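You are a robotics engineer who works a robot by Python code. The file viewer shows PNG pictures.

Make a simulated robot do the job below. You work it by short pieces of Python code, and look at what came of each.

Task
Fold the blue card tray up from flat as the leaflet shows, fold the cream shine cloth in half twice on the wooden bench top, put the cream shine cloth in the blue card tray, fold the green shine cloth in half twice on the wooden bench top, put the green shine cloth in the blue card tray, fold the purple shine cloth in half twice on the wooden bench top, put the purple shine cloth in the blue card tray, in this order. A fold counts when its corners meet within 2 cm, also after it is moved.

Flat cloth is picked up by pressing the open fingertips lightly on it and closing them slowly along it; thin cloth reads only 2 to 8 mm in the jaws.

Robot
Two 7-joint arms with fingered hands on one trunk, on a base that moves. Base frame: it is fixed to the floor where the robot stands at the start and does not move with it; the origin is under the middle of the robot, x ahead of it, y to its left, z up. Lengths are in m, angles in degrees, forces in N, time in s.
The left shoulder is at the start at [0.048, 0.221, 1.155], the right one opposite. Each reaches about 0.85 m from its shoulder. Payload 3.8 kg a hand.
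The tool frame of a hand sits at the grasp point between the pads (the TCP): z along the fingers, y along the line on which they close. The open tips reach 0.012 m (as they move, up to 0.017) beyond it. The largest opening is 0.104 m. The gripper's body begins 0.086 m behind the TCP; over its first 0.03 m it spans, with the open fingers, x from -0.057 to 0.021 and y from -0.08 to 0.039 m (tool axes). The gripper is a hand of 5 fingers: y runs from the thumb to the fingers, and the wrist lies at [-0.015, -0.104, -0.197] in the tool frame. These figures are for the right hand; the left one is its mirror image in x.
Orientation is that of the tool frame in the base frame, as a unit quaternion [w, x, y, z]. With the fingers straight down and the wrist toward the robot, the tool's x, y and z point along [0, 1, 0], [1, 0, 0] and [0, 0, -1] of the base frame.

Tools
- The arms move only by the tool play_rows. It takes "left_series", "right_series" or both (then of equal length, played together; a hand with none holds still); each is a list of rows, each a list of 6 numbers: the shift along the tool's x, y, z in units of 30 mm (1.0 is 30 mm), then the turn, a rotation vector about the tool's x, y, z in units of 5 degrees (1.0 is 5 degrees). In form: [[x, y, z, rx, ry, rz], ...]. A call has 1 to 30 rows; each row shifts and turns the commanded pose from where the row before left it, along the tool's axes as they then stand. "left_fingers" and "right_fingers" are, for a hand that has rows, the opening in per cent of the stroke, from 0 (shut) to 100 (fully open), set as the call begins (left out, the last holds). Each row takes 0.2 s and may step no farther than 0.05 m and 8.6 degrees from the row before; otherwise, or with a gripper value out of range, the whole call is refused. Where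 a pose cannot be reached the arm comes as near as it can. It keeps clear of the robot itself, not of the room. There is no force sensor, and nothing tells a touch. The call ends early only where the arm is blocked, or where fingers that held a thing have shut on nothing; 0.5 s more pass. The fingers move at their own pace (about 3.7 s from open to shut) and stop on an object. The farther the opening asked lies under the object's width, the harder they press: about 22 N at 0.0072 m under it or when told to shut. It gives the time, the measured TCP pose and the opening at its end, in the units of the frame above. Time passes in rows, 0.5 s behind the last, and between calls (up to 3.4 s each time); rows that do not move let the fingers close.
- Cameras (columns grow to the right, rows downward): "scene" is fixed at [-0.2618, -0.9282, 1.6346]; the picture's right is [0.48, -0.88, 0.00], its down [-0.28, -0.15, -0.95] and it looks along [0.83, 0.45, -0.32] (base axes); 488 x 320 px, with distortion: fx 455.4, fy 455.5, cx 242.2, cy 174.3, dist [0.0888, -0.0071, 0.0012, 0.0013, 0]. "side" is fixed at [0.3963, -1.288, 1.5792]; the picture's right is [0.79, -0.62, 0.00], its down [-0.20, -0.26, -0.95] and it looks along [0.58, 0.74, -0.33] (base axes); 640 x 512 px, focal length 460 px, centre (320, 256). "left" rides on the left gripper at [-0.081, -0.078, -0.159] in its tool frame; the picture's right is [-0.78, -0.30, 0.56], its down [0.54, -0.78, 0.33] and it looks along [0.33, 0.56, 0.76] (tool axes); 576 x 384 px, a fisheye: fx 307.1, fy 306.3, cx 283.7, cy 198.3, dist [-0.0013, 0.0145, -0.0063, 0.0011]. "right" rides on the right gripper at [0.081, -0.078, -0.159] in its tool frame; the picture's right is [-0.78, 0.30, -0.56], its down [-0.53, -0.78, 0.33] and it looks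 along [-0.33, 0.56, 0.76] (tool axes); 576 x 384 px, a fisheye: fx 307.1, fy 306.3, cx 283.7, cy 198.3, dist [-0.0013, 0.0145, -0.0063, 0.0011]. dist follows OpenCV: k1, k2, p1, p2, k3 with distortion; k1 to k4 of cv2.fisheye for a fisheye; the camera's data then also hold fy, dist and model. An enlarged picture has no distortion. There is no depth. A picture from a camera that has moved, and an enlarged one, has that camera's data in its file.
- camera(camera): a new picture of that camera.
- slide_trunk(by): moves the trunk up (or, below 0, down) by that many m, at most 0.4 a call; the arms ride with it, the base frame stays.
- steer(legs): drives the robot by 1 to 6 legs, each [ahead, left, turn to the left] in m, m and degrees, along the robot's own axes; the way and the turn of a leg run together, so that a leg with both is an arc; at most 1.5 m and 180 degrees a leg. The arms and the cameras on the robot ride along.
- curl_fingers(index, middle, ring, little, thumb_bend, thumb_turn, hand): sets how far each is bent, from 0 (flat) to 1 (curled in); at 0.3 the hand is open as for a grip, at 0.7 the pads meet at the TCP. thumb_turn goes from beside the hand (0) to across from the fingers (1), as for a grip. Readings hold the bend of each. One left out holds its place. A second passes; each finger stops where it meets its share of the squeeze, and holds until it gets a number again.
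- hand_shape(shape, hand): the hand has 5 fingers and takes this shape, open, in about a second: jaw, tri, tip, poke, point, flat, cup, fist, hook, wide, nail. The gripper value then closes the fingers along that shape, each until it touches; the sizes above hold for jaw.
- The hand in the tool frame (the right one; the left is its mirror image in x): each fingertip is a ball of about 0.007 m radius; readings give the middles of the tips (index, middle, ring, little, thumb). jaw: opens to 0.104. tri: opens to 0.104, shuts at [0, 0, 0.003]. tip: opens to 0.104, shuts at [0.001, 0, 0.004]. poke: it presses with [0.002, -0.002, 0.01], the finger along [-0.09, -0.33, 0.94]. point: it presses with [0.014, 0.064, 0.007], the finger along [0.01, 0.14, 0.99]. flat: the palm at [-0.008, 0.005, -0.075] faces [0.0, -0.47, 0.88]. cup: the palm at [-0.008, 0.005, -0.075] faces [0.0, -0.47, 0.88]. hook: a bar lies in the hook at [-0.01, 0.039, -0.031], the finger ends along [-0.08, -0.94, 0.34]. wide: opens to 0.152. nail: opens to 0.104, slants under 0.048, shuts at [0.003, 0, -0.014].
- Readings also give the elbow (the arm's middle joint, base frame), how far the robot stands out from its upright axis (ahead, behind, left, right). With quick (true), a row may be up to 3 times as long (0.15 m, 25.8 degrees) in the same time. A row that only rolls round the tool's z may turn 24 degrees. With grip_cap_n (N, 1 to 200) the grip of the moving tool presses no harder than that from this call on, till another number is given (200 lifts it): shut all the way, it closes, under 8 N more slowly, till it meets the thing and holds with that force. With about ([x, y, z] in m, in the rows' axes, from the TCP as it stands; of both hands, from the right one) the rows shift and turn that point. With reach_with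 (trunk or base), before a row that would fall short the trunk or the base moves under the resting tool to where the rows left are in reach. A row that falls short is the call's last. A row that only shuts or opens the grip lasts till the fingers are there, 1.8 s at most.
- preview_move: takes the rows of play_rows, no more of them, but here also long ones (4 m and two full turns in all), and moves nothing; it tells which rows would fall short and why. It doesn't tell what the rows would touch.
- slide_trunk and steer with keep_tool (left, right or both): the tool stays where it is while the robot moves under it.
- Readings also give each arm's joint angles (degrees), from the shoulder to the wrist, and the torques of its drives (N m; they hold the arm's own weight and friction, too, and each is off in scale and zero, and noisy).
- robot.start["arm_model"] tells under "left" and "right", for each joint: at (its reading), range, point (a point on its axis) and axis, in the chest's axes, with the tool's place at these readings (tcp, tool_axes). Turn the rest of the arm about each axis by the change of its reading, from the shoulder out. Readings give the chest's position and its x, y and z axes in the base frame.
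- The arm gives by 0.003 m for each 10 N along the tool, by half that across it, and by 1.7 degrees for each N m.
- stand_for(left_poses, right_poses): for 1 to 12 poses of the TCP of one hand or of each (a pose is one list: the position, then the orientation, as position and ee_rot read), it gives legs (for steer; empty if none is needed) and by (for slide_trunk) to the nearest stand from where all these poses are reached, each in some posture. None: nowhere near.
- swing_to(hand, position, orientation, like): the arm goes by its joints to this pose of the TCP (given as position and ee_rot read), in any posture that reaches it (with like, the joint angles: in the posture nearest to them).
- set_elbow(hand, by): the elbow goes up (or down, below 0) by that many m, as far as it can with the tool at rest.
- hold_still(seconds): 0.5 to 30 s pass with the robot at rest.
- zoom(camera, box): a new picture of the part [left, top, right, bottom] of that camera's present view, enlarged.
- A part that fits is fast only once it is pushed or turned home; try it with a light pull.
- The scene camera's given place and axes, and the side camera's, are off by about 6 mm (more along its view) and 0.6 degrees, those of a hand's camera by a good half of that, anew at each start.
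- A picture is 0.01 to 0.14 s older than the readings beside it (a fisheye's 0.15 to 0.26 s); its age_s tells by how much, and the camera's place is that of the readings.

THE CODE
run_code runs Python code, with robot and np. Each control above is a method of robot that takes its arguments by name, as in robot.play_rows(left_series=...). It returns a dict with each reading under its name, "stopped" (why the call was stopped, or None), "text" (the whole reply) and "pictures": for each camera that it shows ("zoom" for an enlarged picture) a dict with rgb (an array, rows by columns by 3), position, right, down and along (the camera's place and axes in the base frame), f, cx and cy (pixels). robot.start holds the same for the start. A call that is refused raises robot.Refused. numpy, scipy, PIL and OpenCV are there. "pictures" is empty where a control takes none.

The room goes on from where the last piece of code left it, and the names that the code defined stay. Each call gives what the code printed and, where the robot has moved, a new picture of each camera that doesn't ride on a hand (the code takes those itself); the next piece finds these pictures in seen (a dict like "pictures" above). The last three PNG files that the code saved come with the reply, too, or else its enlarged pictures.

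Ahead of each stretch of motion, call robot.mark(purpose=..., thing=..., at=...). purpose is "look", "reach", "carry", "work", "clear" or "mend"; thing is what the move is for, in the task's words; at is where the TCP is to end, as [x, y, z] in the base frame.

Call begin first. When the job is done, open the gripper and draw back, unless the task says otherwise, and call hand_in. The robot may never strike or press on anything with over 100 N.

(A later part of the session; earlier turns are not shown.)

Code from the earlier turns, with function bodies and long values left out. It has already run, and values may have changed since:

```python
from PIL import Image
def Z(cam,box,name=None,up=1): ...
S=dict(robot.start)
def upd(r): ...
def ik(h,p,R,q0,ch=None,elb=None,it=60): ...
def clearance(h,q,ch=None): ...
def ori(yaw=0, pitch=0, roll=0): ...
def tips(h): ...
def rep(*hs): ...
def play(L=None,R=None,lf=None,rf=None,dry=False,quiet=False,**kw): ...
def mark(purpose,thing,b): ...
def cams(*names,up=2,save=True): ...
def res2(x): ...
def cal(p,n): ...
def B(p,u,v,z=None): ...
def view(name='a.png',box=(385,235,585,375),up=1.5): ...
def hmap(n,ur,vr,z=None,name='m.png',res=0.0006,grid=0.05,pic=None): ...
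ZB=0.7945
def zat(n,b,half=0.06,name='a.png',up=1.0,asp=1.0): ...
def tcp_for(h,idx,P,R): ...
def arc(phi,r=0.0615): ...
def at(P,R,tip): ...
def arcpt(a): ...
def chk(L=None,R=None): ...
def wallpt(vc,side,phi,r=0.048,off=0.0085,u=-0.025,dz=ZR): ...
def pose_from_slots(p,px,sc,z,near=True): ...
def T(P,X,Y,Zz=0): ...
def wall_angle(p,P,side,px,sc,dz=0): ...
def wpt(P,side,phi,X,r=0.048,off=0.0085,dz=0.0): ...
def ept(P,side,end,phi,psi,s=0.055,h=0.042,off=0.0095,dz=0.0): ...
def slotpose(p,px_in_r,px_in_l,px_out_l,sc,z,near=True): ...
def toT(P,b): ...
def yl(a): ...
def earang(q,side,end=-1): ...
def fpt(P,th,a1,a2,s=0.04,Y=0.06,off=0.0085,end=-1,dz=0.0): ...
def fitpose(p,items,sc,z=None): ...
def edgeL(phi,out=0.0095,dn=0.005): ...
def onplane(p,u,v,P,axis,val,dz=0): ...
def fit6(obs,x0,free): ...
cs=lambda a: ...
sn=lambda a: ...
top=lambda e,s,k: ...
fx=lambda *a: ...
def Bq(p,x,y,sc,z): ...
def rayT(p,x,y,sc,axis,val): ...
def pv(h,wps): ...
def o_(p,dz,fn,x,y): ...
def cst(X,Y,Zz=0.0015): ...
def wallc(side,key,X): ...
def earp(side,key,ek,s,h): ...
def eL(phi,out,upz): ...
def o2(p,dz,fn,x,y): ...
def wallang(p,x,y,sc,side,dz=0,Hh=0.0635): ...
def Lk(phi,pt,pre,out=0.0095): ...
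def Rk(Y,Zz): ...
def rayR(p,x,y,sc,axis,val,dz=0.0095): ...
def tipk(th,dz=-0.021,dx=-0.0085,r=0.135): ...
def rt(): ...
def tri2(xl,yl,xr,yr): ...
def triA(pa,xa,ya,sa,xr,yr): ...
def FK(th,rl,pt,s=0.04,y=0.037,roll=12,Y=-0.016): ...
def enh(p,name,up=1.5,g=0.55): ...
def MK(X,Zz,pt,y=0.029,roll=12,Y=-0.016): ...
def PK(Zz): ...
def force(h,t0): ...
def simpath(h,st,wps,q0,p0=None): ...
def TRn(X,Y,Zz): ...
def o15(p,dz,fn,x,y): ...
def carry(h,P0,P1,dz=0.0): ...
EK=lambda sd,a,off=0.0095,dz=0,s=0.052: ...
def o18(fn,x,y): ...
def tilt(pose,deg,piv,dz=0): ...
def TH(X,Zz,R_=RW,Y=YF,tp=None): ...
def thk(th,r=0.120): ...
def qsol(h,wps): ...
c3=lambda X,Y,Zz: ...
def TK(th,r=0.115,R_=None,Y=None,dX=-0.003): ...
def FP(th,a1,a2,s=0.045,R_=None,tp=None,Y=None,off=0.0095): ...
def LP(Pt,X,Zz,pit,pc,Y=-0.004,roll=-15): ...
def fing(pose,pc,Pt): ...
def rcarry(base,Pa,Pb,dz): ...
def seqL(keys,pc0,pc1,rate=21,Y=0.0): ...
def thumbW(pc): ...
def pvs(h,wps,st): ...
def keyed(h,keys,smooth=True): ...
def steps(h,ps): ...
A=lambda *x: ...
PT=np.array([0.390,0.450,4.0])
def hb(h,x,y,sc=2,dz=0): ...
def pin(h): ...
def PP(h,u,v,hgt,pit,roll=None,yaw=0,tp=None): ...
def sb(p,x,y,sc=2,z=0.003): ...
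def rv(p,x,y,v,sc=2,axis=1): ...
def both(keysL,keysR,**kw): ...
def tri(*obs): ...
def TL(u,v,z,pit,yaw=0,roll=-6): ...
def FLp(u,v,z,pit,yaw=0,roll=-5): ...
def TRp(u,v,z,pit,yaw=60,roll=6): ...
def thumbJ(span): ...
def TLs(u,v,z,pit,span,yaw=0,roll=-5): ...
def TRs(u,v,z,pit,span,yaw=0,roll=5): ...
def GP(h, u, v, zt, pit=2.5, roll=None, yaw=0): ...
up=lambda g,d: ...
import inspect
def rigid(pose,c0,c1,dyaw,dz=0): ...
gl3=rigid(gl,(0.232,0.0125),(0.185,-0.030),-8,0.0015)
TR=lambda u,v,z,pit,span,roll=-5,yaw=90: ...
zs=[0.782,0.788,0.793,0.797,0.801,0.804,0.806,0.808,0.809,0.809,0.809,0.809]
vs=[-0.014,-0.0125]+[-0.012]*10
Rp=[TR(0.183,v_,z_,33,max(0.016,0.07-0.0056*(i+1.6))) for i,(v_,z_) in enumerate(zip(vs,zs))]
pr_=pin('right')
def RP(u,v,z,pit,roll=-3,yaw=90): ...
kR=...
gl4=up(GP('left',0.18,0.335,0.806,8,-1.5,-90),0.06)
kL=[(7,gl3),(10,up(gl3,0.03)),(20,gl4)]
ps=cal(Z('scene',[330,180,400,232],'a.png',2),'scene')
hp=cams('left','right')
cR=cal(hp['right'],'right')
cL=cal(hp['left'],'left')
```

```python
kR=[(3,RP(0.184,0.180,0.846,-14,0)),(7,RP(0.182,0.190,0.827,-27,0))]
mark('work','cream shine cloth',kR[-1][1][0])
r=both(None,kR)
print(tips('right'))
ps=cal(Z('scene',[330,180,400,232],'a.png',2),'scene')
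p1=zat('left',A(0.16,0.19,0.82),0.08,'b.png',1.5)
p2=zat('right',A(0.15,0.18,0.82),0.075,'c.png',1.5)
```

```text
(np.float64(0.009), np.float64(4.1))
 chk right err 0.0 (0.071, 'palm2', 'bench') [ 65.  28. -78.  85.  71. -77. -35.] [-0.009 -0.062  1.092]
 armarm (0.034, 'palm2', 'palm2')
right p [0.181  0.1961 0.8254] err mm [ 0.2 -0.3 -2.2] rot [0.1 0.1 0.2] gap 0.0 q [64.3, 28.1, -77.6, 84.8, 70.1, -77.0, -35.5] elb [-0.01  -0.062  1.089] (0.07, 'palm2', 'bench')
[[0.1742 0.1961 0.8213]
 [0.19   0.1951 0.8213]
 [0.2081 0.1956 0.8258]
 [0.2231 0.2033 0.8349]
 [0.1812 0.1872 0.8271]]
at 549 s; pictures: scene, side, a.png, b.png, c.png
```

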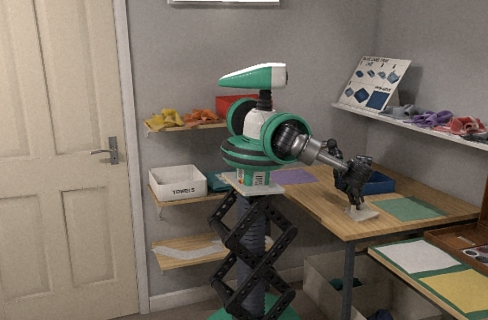

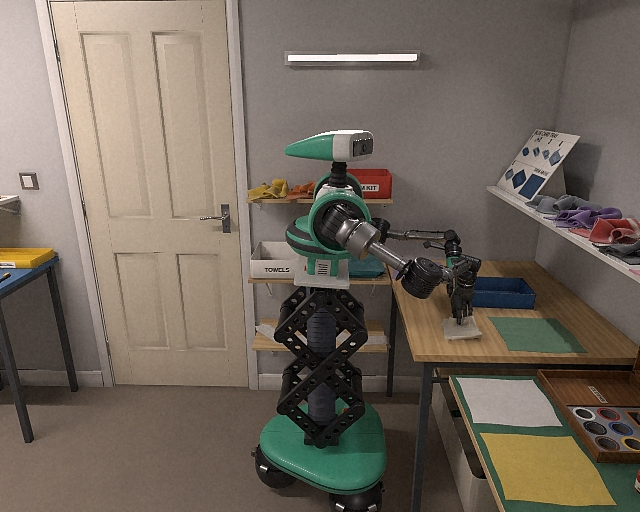

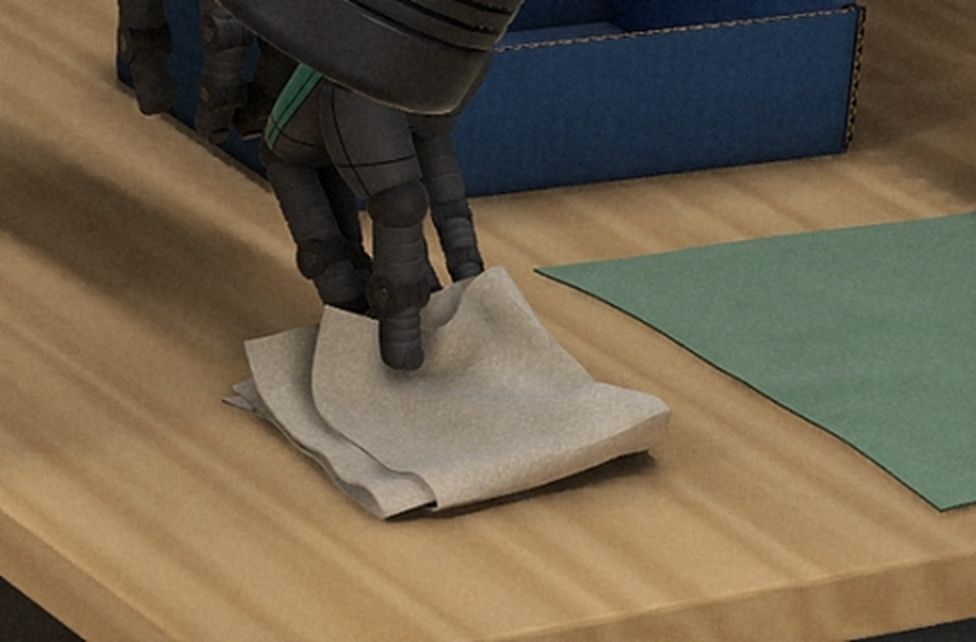

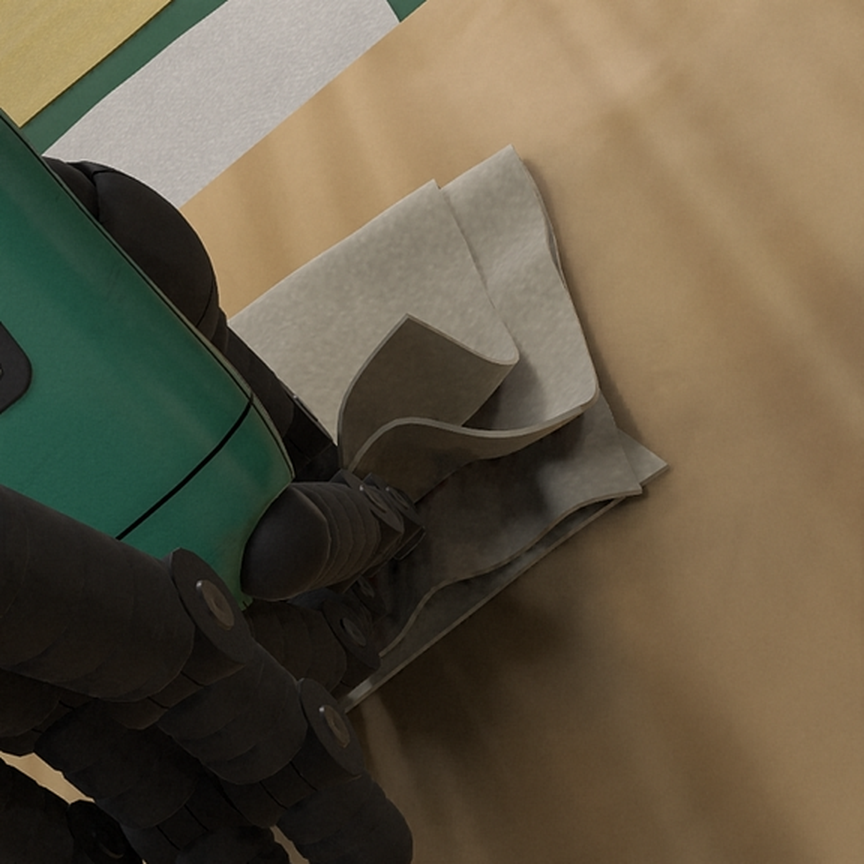

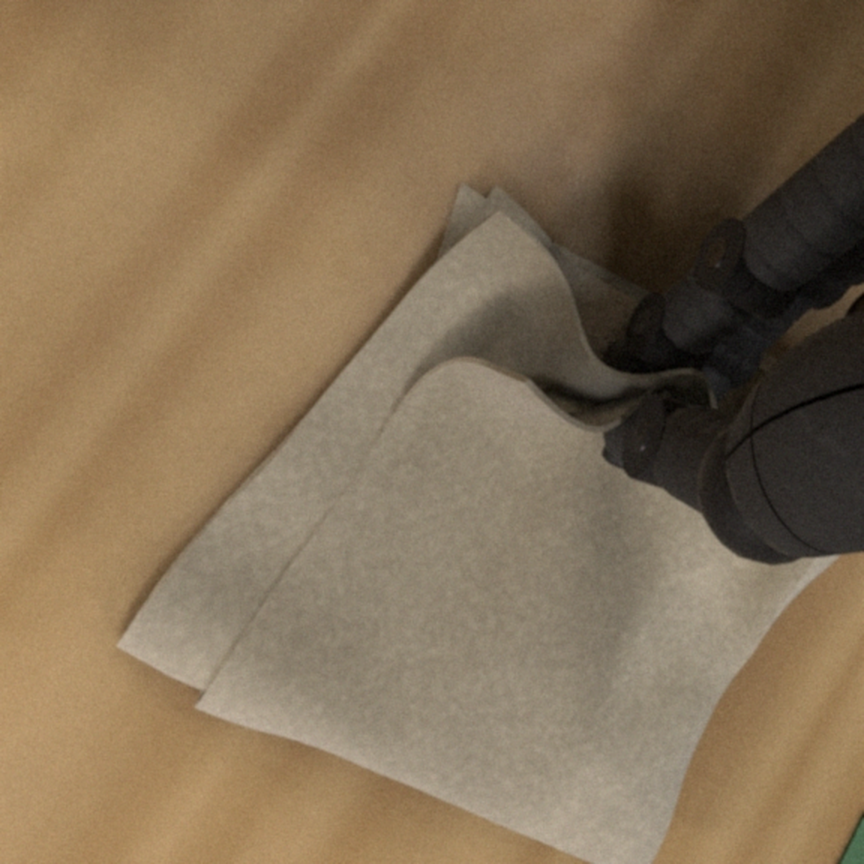

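```python
TR0=lambda u,v,z,pit,span: TRs(u,v,z,pit,span,90,0)
kR=[(3,TR0(0.180,0.196,0.825,-15,0.026)),(7,TR0(0.179,0.212,0.823,-2,0.034)),(11,TR0(0.18,0.205,0.865,4,0.034))]
gl5=up(GP('left',0.18,0.36,0.806,10,-1.5,-90),0.045)
mark('clear','cream shine cloth',kR[-1][1][0])
r=both([(5,gl5),(11,gl5)],kR,rf=19)
ps=cal(Z('scene',[330,180,400,232],'a.png',2),'scene')
p1=zat('left',A(0.16,0.19,0.82),0.08,'b.png',1.5)
p2=zat('right',A(0.16,0.18,0.81),0.085,'c.png',1.5)
```

```text
(np.float64(0.0078), np.float64(0.5)) (np.float64(0.0149), np.float64(4.6))
 chk left err 0.0 (0.028, 'elb', 'upper') [ 40.  35. -43.  87.  90. -72. -65.] [-0.094  0.645  1.028]
 chk right err 0.0001 (0.072, 'palm2', 'bench') [ 54.  39. -63.  91.  91. -62. -52.] [-0.052 -0.112  1.073]
 armarm (0.038, 'palm2', 'palm2')
left p [0.1805 0.3595 0.8542] err mm [ 0.5 -0.5 -0.3] rot [ 0.1 -0.  -0.3] gap 0.0363 q [39.8, 35.2, -42.8, 86.3, 90.1, -72.3, -64.7] elb [-0.093  0.644  1.028] (0.028, 'elb', 'upper')
right p [0.18   0.2227 0.866 ] err mm [-0.  -0.  -2.7] rot [-0.2 -0.2  0.1] gap 0.0198 q [54.5, 38.9, -63.6, 91.2, 91.3, -61.6, -52.3] elb [-0.052 -0.112  1.073] (0.122, 'palm2', 'bench')
at 552 s; pictures: scene, side, a.png, b.png, c.png
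```

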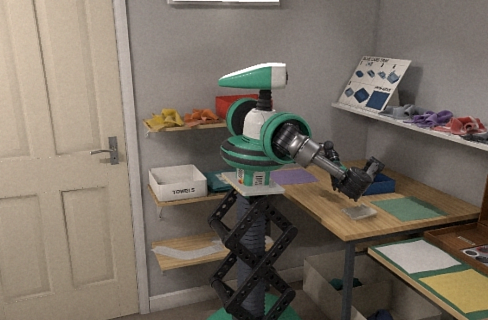

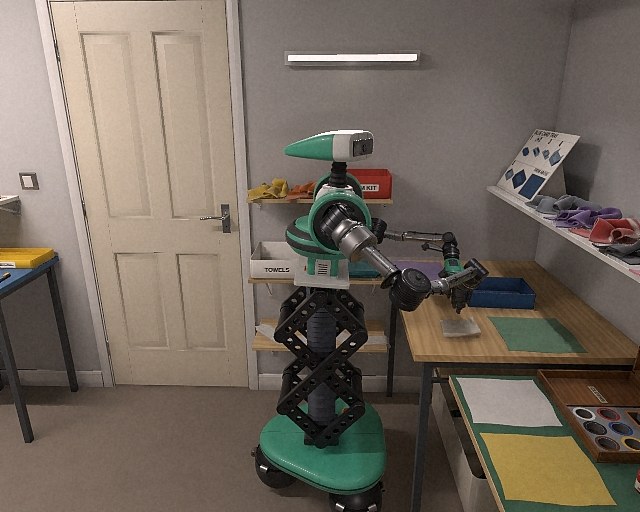

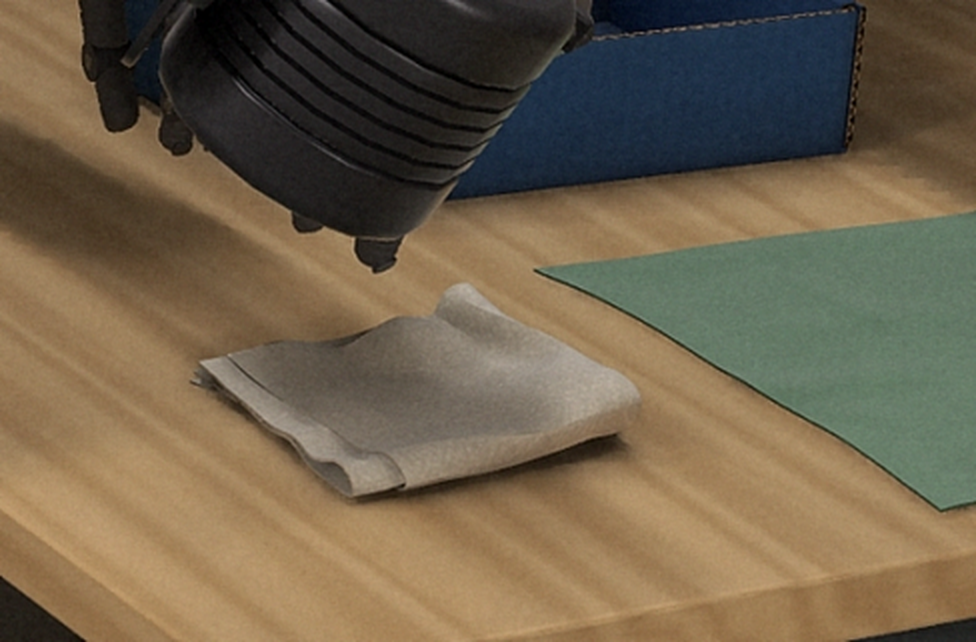

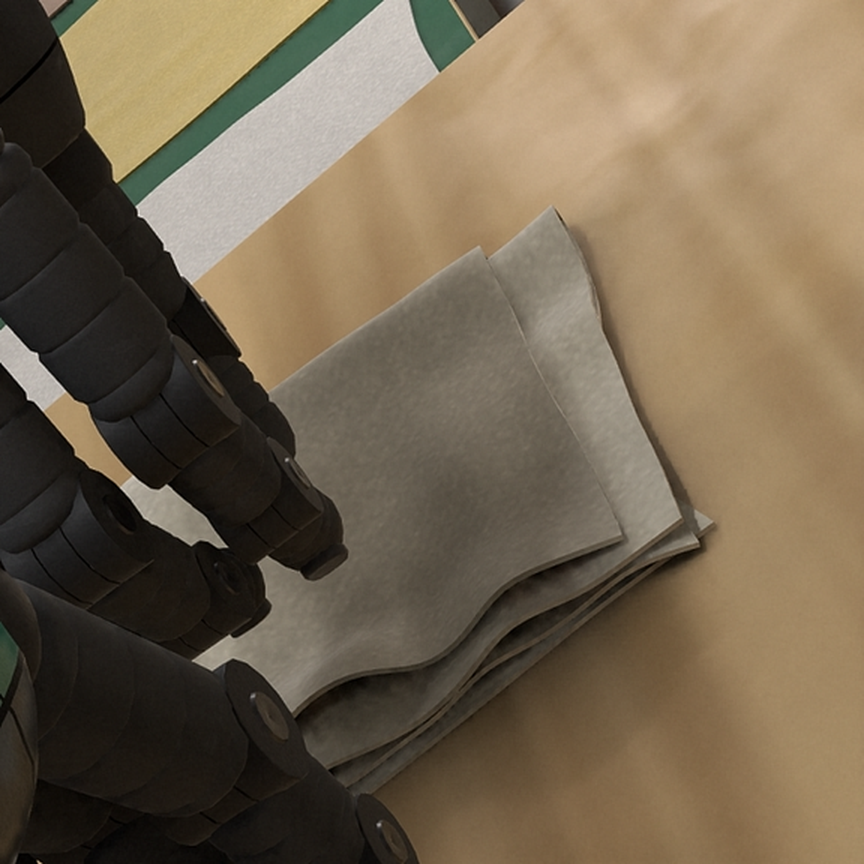

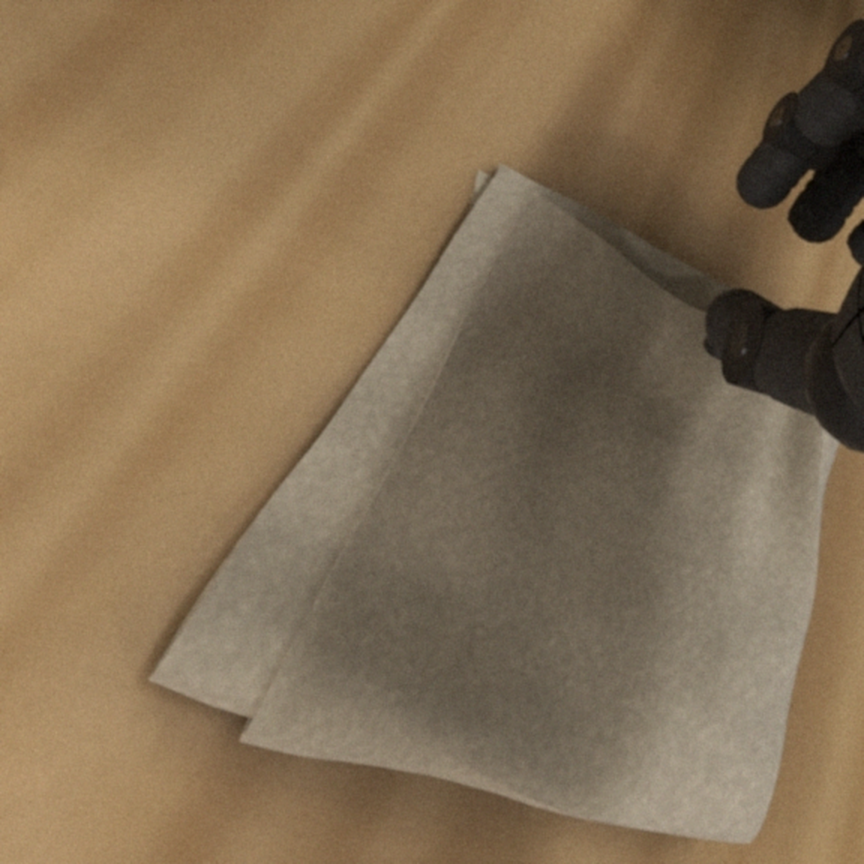

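```python
obs={'c1':((717,525),(190,380),(478,170)),'c2':((699,545),(197,373),None),'c3':((682,519),(199,361),(500,166)),'c4':((622,541),(226,354),None)}
C={}
for k,(l,s,r_) in obs.items():
    o=[(p1,l[0]/1.5,l[1]/1.5,0.002),(ps,s[0]/2,s[1]/2,0)]
    C[k]=tri(*o);print(k,C[k], tri(*o,(p2,r_[0]/1.5,r_[1]/1.5,0.0085)) if r_ else '')
import itertools
for a,b in itertools.combinations(C,2): print(a,b,np.linalg.norm(C[a]-C[b]).round(4))
Image.fromarray(enh(p2['rgb']) if False else p2['rgb']).crop((280,80,420,190)).resize((980,770),Image.LANCZOS).save('c.png')
p3=zat('left',A(0.125,0.225,0.803),0.025,'b.png',1.5)
ps2=cal(Z('scene',[340,204,354,215],'a.png',2),'scene')
```

```text
c1 [0.1201 0.2309 0.7983] [0.1215 0.2315 0.7984]
c2 [0.1247 0.2337 0.7993] 
c3 [0.1243 0.232  0.8051] [0.1254 0.2324 0.8051]
c4 [0.1351 0.2301 0.8071] 
c1 c2 0.0055
c1 c3 0.0081
c1 c4 0.0174
c2 c3 0.0061
c2 c4 0.0135
c3 c4 0.0111
at 552 s; pictures: c.png, b.png, a.png
```

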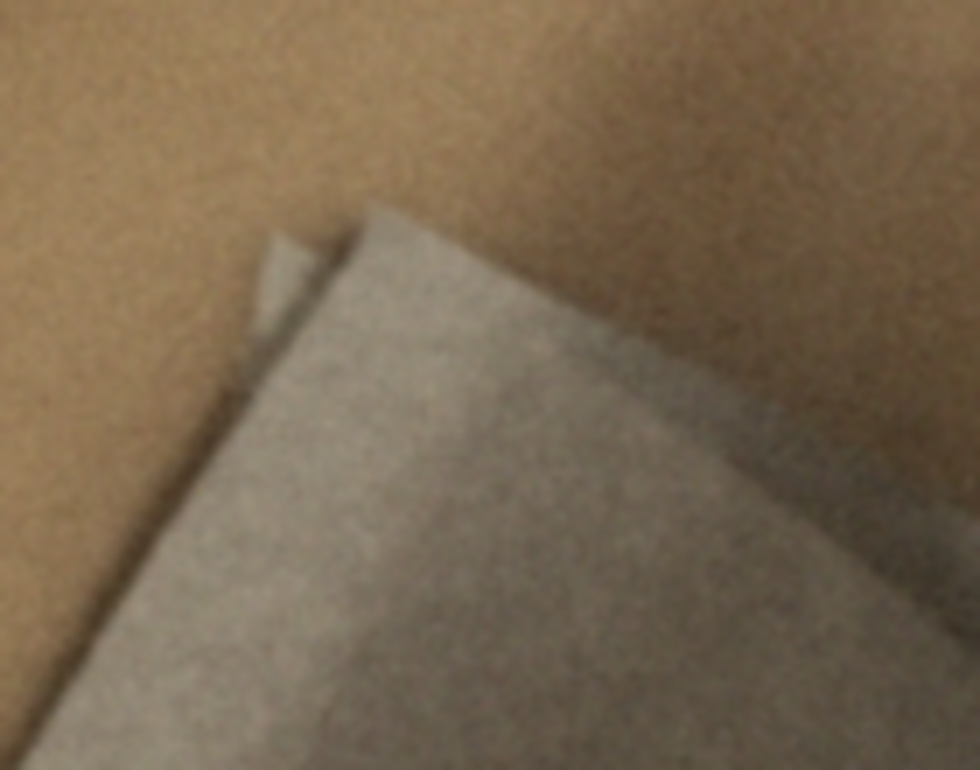

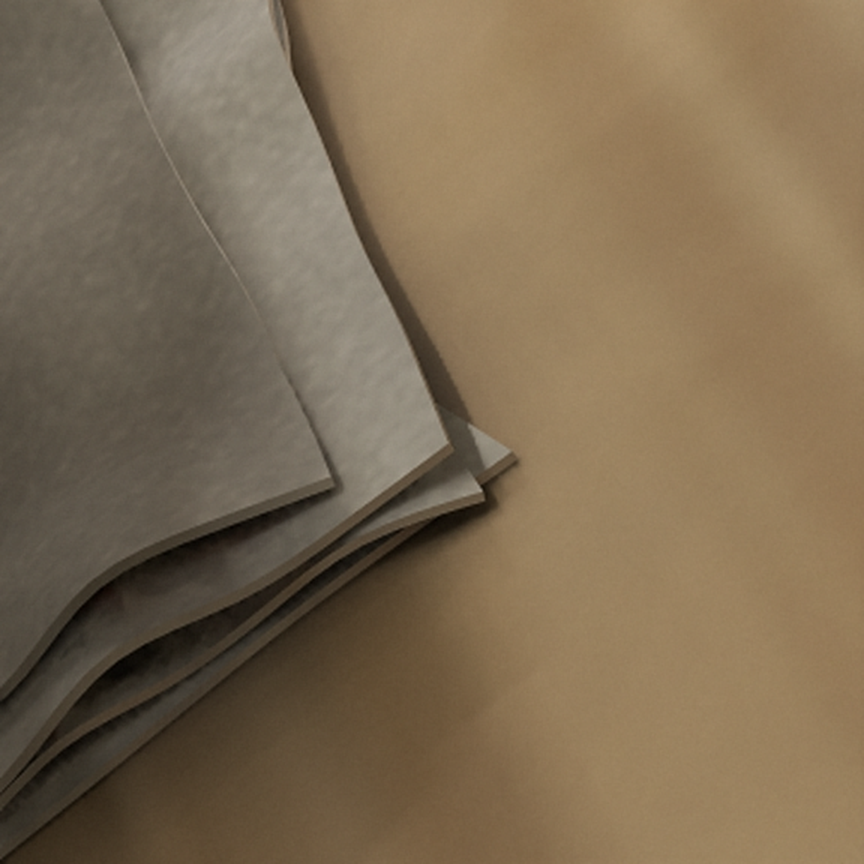

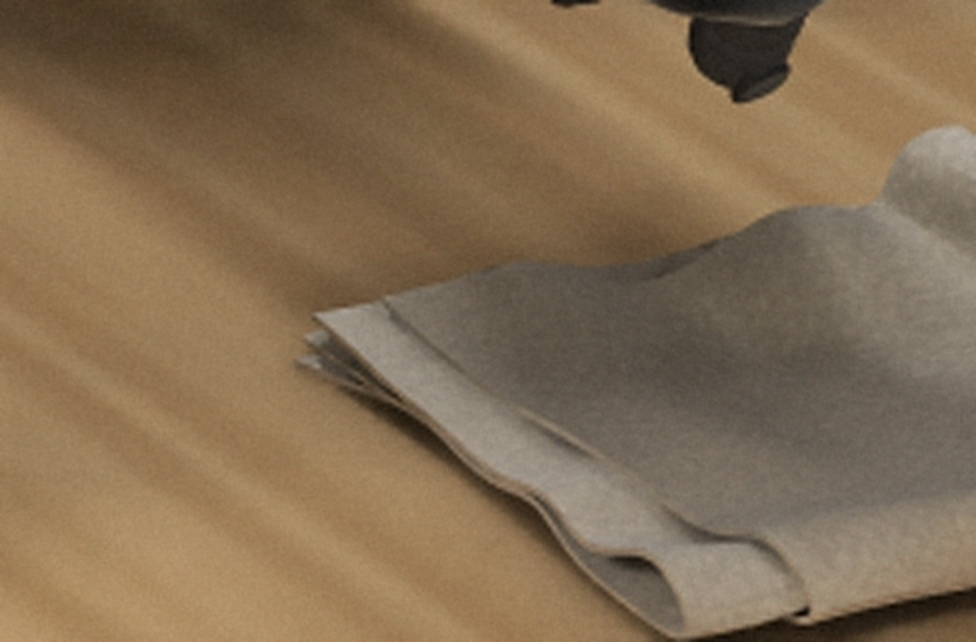

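```python
for nm,x,y,dz in [('in',150,680,0.004),('out near',241,741,0.005),('mid',480,785,0.006),('far',755,842,0.010)]:
    print(nm,B(p2,x/1.5,y/1.5,ZB+0.0085+dz).round(4))
print(tri((p2,150/1.5,680/1.5,0.0085),(ps,352/2,495/2,0)),tri((p2,241/1.5,741/1.5,0.0085),(ps,404/2,480/2,0)))
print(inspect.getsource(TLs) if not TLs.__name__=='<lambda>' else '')
TL=lambda u,v,z,pit,span,yaw=-90,roll=-1.5: at(A(u,v,z),ori(yaw,pit,roll),np.array([0,-span/2-0.001,0.0035]))
q=np.array(S['left_joint angles'],float)
for nm,P in [('pre',TL(0.18,0.15,0.83,-7,0.05)),('g',TL(0.18,0.15,0.809,-7,0.05)),('c18',TL(0.18,0.15,0.809,-18,0.016)),('c25',TL(0.18,0.15,0.809,-25,0.016)),('lift',TL(0.18,0.2,0.92,0,0.016)),('hi',TL(0.24,0.3,1.0,10,0.016,-45)),('over',TL(0.31,0.43,0.995,15,0.016,0)),('touch',TL(0.31,0.445,0.91,15,0.016,0)),('end',TL(0.41,0.445,0.815,10,0.016,0)),('end2',TL(0.46,0.445,0.815,20,0.016,0))]:
    q,e,er,pp=ik('left',P[0],P[1],q,it=60);print(nm,round(e,4),q.round(0),clearance('left',q))
print(PT,T(PT,0,0,0))
```

```text
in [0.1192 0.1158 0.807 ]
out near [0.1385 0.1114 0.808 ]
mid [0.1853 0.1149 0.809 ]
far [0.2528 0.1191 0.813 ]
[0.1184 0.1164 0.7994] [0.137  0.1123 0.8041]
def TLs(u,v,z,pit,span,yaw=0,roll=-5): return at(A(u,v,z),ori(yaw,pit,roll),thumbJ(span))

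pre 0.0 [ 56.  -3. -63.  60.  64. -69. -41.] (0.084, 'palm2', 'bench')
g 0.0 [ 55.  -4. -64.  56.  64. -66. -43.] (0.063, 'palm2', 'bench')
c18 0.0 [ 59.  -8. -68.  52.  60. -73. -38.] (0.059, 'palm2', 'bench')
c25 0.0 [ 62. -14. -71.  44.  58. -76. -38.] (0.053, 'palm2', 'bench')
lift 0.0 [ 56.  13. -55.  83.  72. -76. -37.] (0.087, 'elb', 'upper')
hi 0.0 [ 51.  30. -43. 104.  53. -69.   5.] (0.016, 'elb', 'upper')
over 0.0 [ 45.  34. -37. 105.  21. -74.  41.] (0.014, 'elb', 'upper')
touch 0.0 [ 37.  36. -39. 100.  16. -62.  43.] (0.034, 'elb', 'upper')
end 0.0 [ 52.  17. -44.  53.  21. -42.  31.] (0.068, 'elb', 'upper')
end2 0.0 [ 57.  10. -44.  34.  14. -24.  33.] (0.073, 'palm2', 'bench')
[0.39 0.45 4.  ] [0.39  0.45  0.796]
at 552 s; pictures: none, as the robot has not moved
```

```python
gpre=TL(0.183,0.149,0.835,-7,0.05)
kL=[(4,up(gl5,0.003)),(14,TL(0.183,0.17,0.858,-4,0.05)),(18,gpre)]
park=(A(0.20,-0.085,0.925),ori(30,5,3))
kR=[(6,TR0(0.185,0.10,0.895,5,0.034)),(16,park),(18,park)]
mark('reach','cream shine cloth',gpre[0])
r=both(kL,kR)
print(tips('left'))
hp=cams('left','right')
hmap('left',(0.10,0.28),(0.05,0.26),ZB+0.008,'m2.png',0.0003,0.02)
```

```text
(np.float64(0.0305), np.float64(1.9)) (np.float64(0.0273), np.float64(8.8))
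 chk left err 0.0 (0.027, 'elb', 'upper') [ 57.  -3. -64.  59.  65. -69. -41.] [-0.014  0.449  1.056]
 chk right err 0.0 (0.128, 'palm2', 'bench') [ 41.  85. -52. 104. 100. -37. -21.] [-0.203 -0.24   1.192]
 armarm (0.08, 'palm2', 'palm2')
Traceback (most recent call last):
  File "code280", line 6, in <module>
    r=both(kL,kR)
  File "code222", line 5, in both
    if chk(L=Lp,R=Rp): return play(L=Lp,R=Rp,**kw)
                              ~~~~^^^^^^^^^^^^^^^^
Refused: row 11 steps farther than a row can; nothing moved
at 552 s; pictures: scene, side
```

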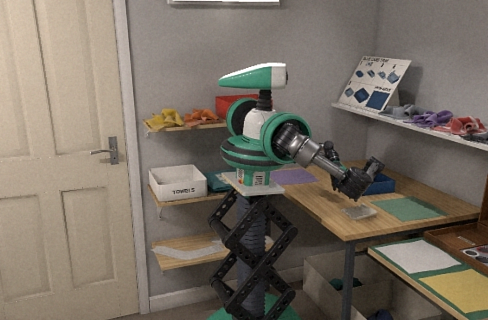

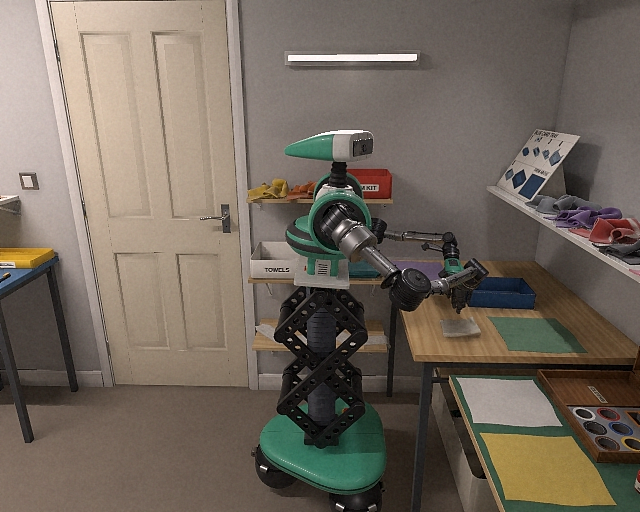

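```python
kR=[(6,(A(0.187,0.115,0.898),ori(75,5,1))),(17,park),(18,park)]
r=both(kL,kR)
print(tips('left'))
hp=cams('left','right')
hmap('left',(0.10,0.28),(0.05,0.26),ZB+0.008,'m2.png',0.0003,0.02)
```

```text
(np.float64(0.0305), np.float64(1.9)) (np.float64(0.0245), np.float64(5.5))
 chk left err 0.0 (0.027, 'elb', 'upper') [ 57.  -3. -64.  59.  65. -69. -41.] [-0.014  0.449  1.056]
 chk right err 0.0 (0.128, 'palm2', 'bench') [ 41.  85. -52. 104. 100. -37. -21.] [-0.203 -0.24   1.192]
 armarm (0.081, 'palm2', 'palm2')
left p [0.1829 0.1222 0.8352] err mm [-0.2 -0.6 -0.1] rot [-0.1 -0.1 -0.3] gap 0.0363 q [59.8, -2.4, -67.8, 59.1, 69.0, -66.8, -39.9] elb [-0.008  0.454  1.064] (0.09, 'palm2', 'bench')
right p [ 0.2004 -0.0847  0.9232] err mm [ 0.4  0.3 -1.8] rot [-0.1 -0.1  0. ] gap 0.0198 q [40.1, 85.0, -51.1, 103.6, 98.9, -36.5, -20.3] elb [-0.203 -0.241  1.191] (0.201, 'palm2', 'bench')
[[0.1767 0.0984 0.8284]
 [0.1941 0.0976 0.8279]
 [0.211  0.0971 0.8313]
 [0.2248 0.093  0.8425]
 [0.1828 0.148  0.8352]]
at 556 s; pictures: scene, side, h.png, m2.png
```

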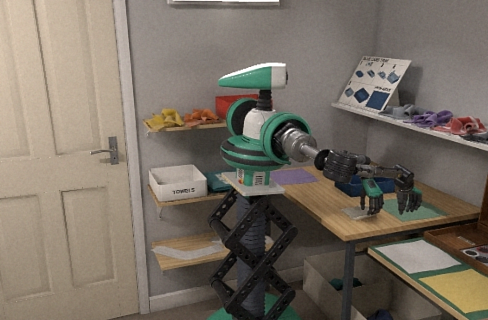

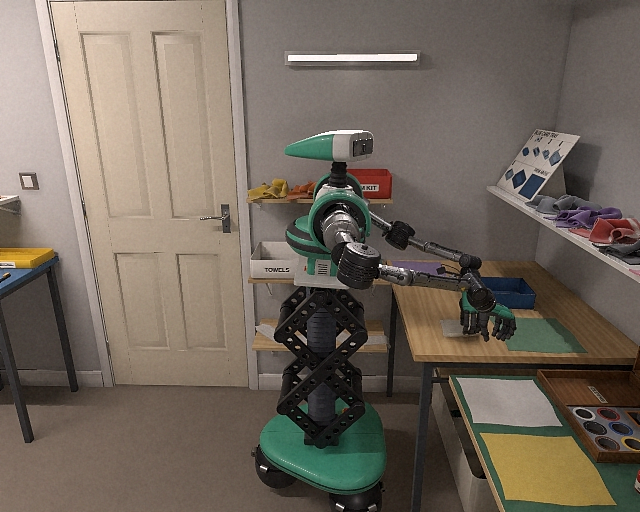

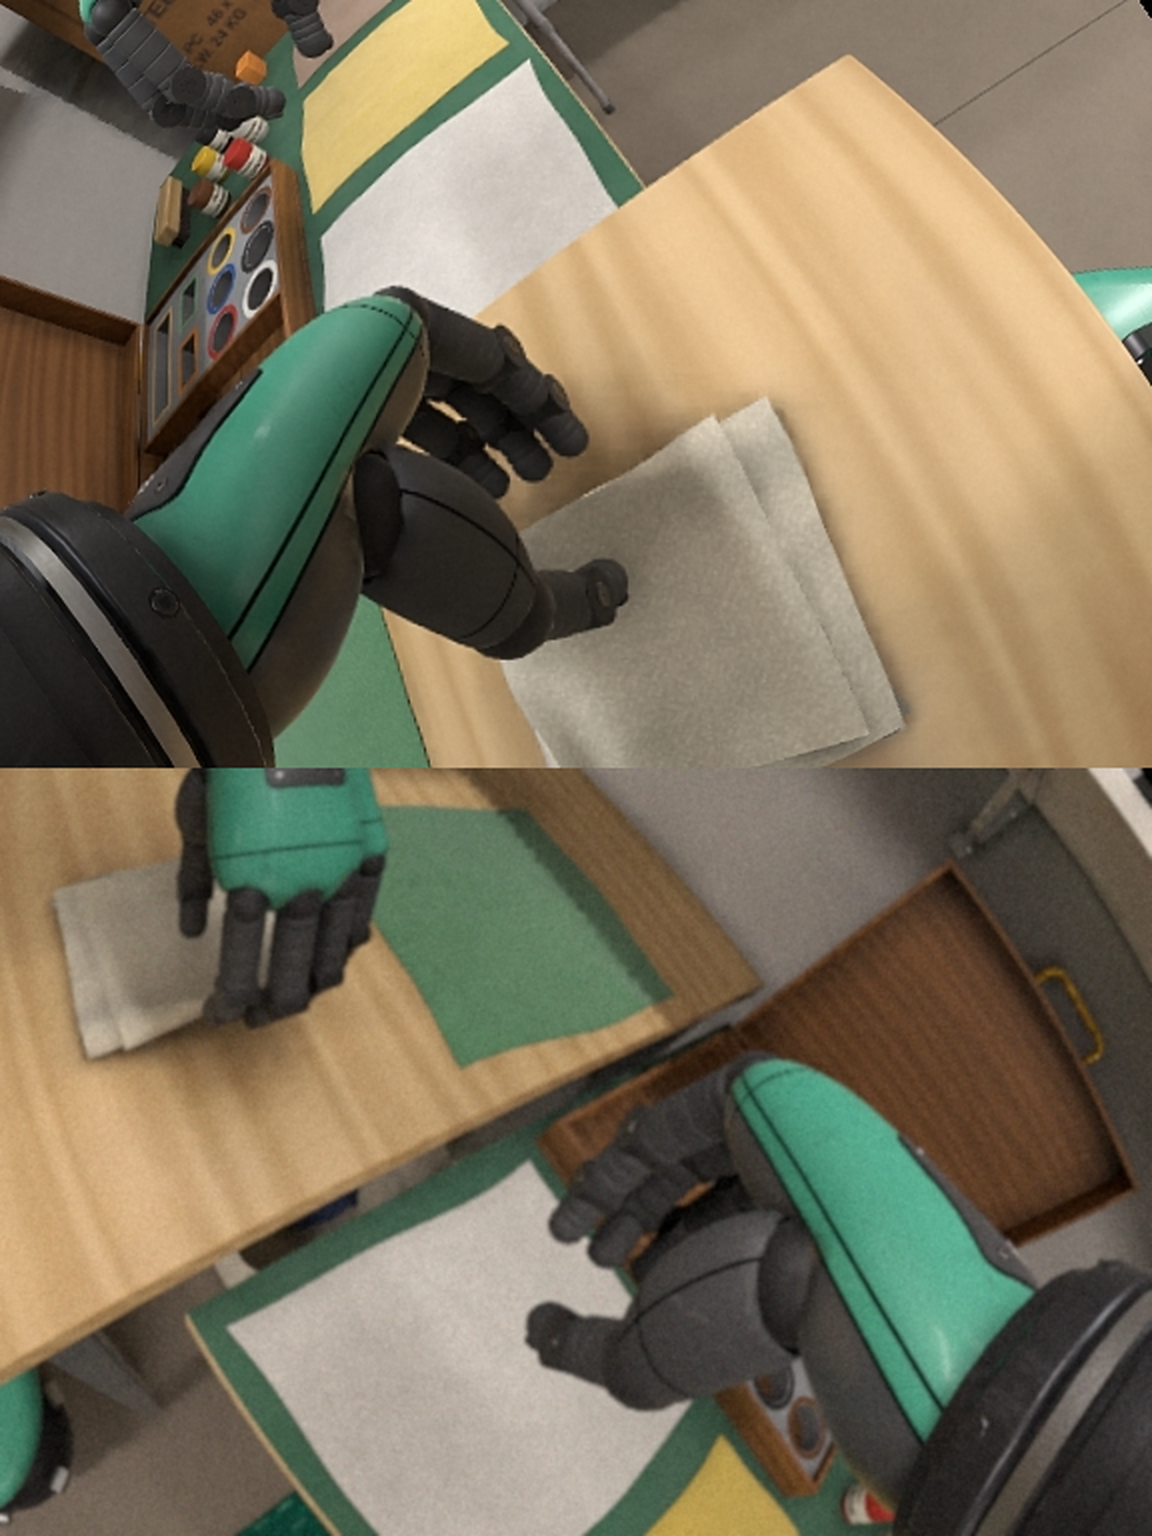

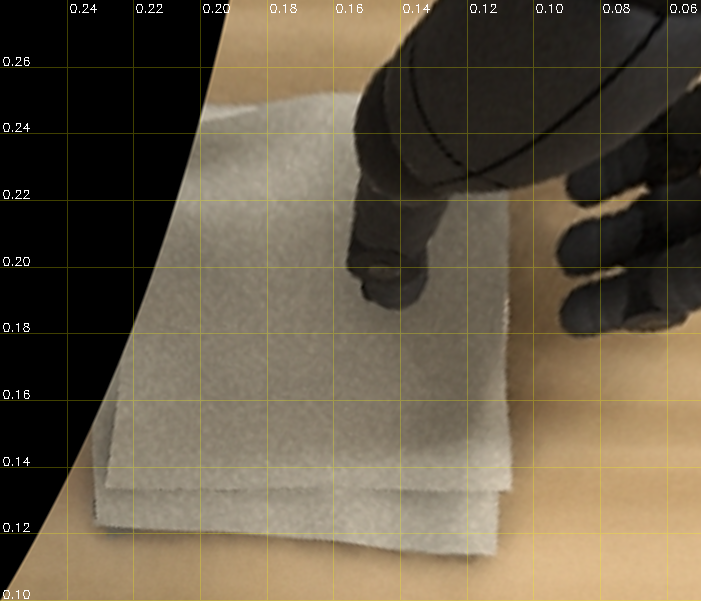

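```python
g0=TL(0.184,0.149,0.8085,-3,0.05)
r=both([(5,g0)],None)
print(tips('left'))
ps=cal(Z('scene',[335,190,395,230],'a.png',2),'scene')
Lp=[]
for i in range(9):
    sp=max(0.019,0.05-0.0056*(i+1.3));Lp.append(TL(0.184,0.149,0.8085,-np.degrees(np.arcsin(0.003/sp)),sp))
mark('work','cream shine cloth',Lp[-1][0])
if chk(L=Lp): play(L=Lp,lf=0)
print(tips('left'),S['left_fingertips'])
ps=cal(Z('scene',[335,190,395,230],'b.png',2),'scene')
hp=cams('left')
```

```text
(np.float64(0.0065), np.float64(1.0))
 chk left err 0.0 (0.065, 'palm2', 'bench') [ 57.  -2. -67.  57.  71. -62. -45.] [-0.017  0.458  1.05 ]
 armarm (0.151, 'palm2', 'palm2')
left p [0.184  0.122  0.8117] err mm [-0.1 -0.9  1.1] rot [ 0.  -0.1 -0.3] gap 0.0366 q [58.6, -1.1, -70.1, 56.9, 74.0, -60.6, -44.5] elb [-0.012  0.46   1.058] (0.067, 'palm2', 'bench')
[[0.1778 0.0978 0.8066]
 [0.1952 0.0969 0.8061]
 [0.2121 0.0966 0.8095]
 [0.2259 0.0934 0.821 ]
 [0.1847 0.1489 0.8105]]
 chk left err 0.0001 (0.063, 'palm2', 'bench') [ 61.  -1. -72.  57.  72. -64. -41.] [-0.008  0.458  1.066]
 armarm (0.168, 'palm2', 'palm2')
left p [0.1842 0.1362 0.8128] err mm [ 0.1 -1.9  2.5] rot [-0.1  0.  -0. ] gap 0.0 q [60.7, -1.5, -72.1, 56.9, 71.5, -64.4, -40.8] elb [-0.008  0.458  1.066] (0.067, 'palm2', 'bench')
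[[0.1781 0.1318 0.8071]
 [0.1949 0.132  0.8066]
 [0.2119 0.1365 0.8112]
 [0.2256 0.1332 0.8234]
 [0.1843 0.1462 0.8098]] [[-0.0059, 0.0052, 0.0051], [0.0109, 0.0051, 0.0052], [0.0278, -0.0001, 0.0009], [0.0411, 0.0013, -0.012], [0.0002, -0.0095, 0.0045]]
at 559 s; pictures: scene, side, a.png, b.png, h.png
```

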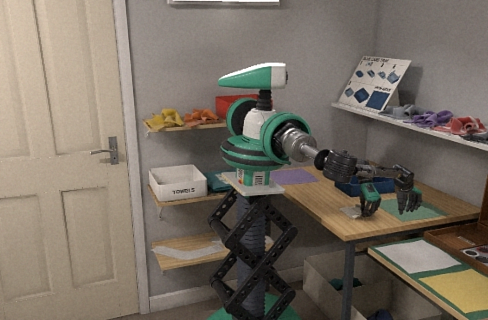

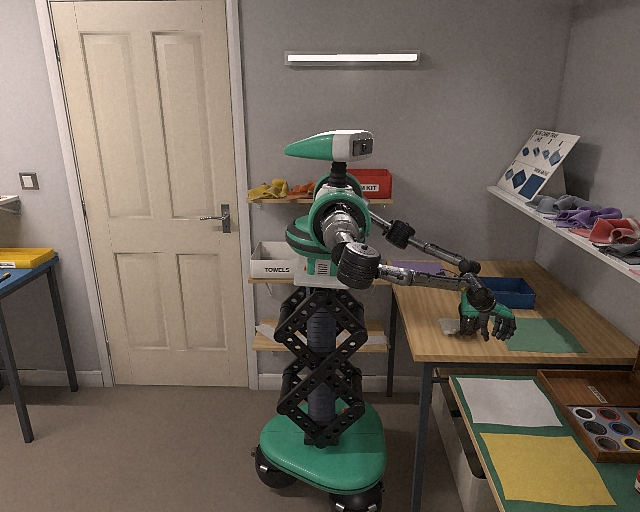

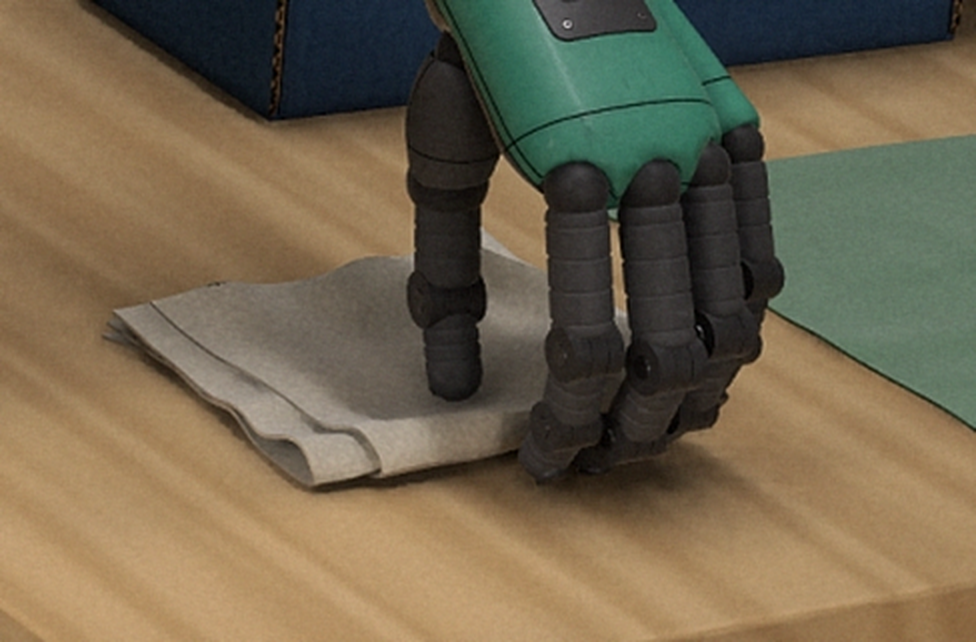

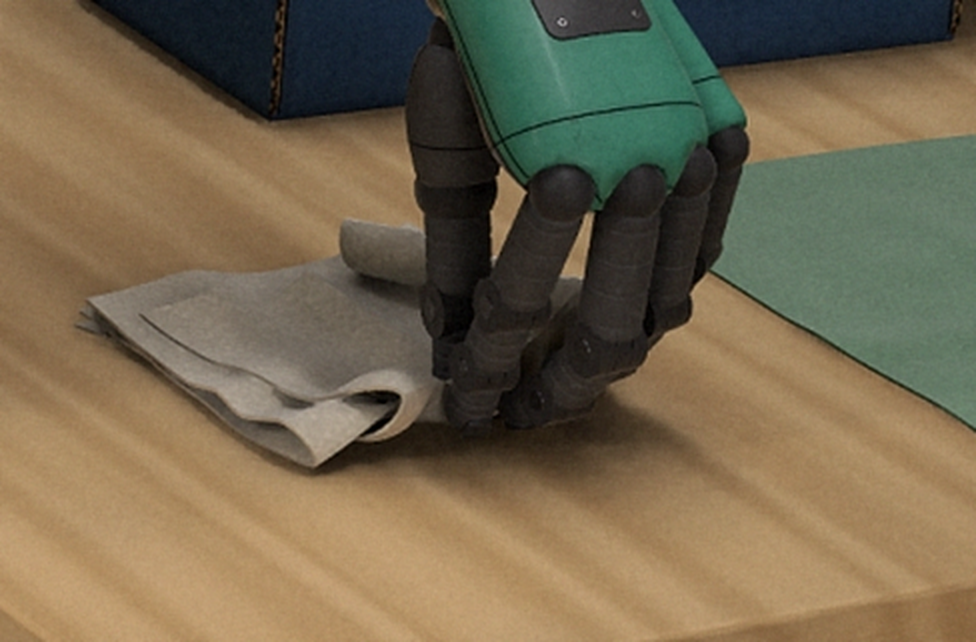

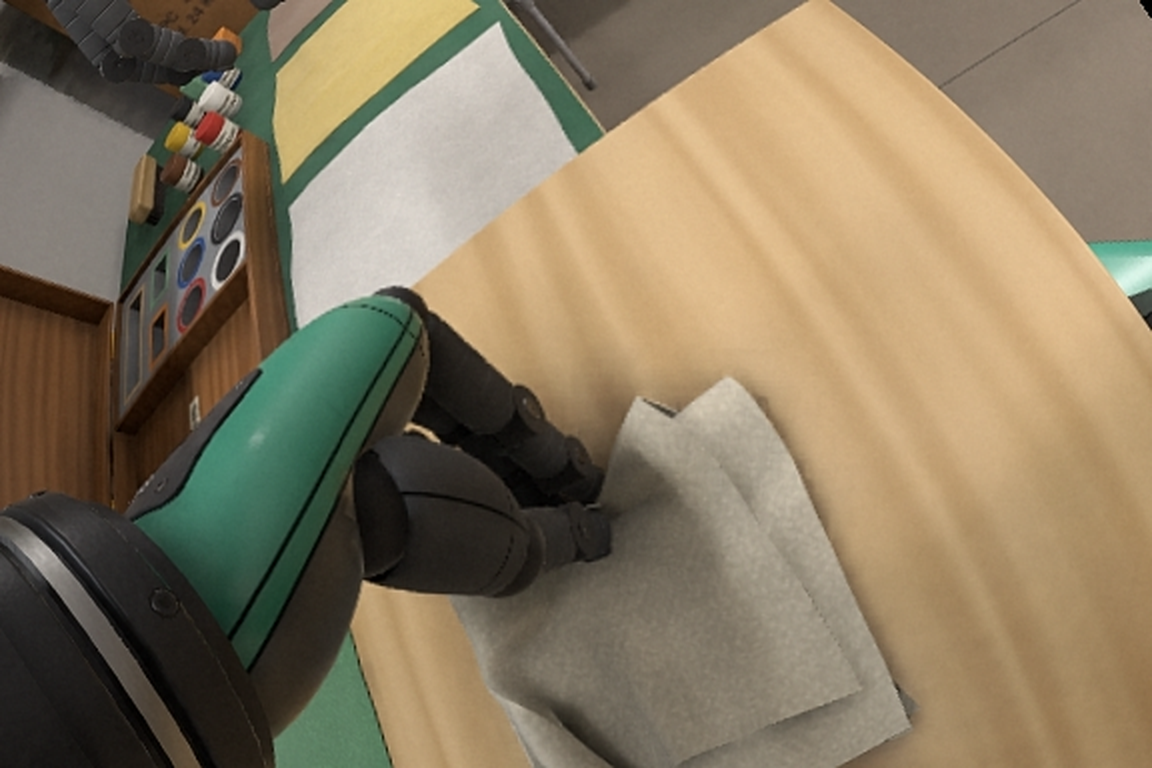

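```python
fm=(np.array(S['left_fingertips'][0])+np.array(S['left_fingertips'][1]))/2
g1=at(A(0.1865,0.1325,0.8045),ori(-90,-2,-1.5),fm)
mark('mend','cream shine cloth',g1[0])
r=both([(3,g1)],None)
print(S['left_bend'])
r=robot.curl_fingers(thumb_bend=0.52,hand='left');upd(r)
print(S['left_bend']);rep('left');print(tips('left'))
ps=cal(Z('scene',[335,190,395,230],'b.png',2),'scene')
hp=cams('left')
```

```text
(np.float64(0.0003), np.float64(3.0))
 chk left err 0.0 (0.064, 'palm2', 'bench') [ 57.   2. -69.  60.  75. -60. -45.] [-0.015  0.477  1.052]
 armarm (0.174, 'palm2', 'palm2')
left p [0.1846 0.1369 0.8131] err mm [ 0.4 -0.6  3.2] rot [ 0.2 -0.1  0.1] gap 0.0 q [57.5, 2.2, -69.0, 60.6, 74.2, -60.8, -44.6] elb [-0.014  0.477  1.053] (0.068, 'palm2', 'bench')
[0.67, 0.7, 0.71, 0.72, 0.7, 1.0]
[0.76, 0.74, 0.71, 0.72, 0.58, 1.0]
left p [0.184  0.1356 0.8108] err mm [-0.1 -1.9  0.9] rot [ 0.1 -0.1  0.1] gap 0.0026 q [57.3, 2.1, -69.1, 60.5, 74.2, -60.6, -44.8] elb [-0.015  0.477  1.052] (0.066, 'palm2', 'bench')
[[0.18   0.1506 0.8147]
 [0.1938 0.1413 0.8118]
 [0.2118 0.1358 0.8092]
 [0.2254 0.134  0.8218]
 [0.1872 0.1642 0.8089]]
at 561 s; pictures: scene, side, b.png, h.png
```

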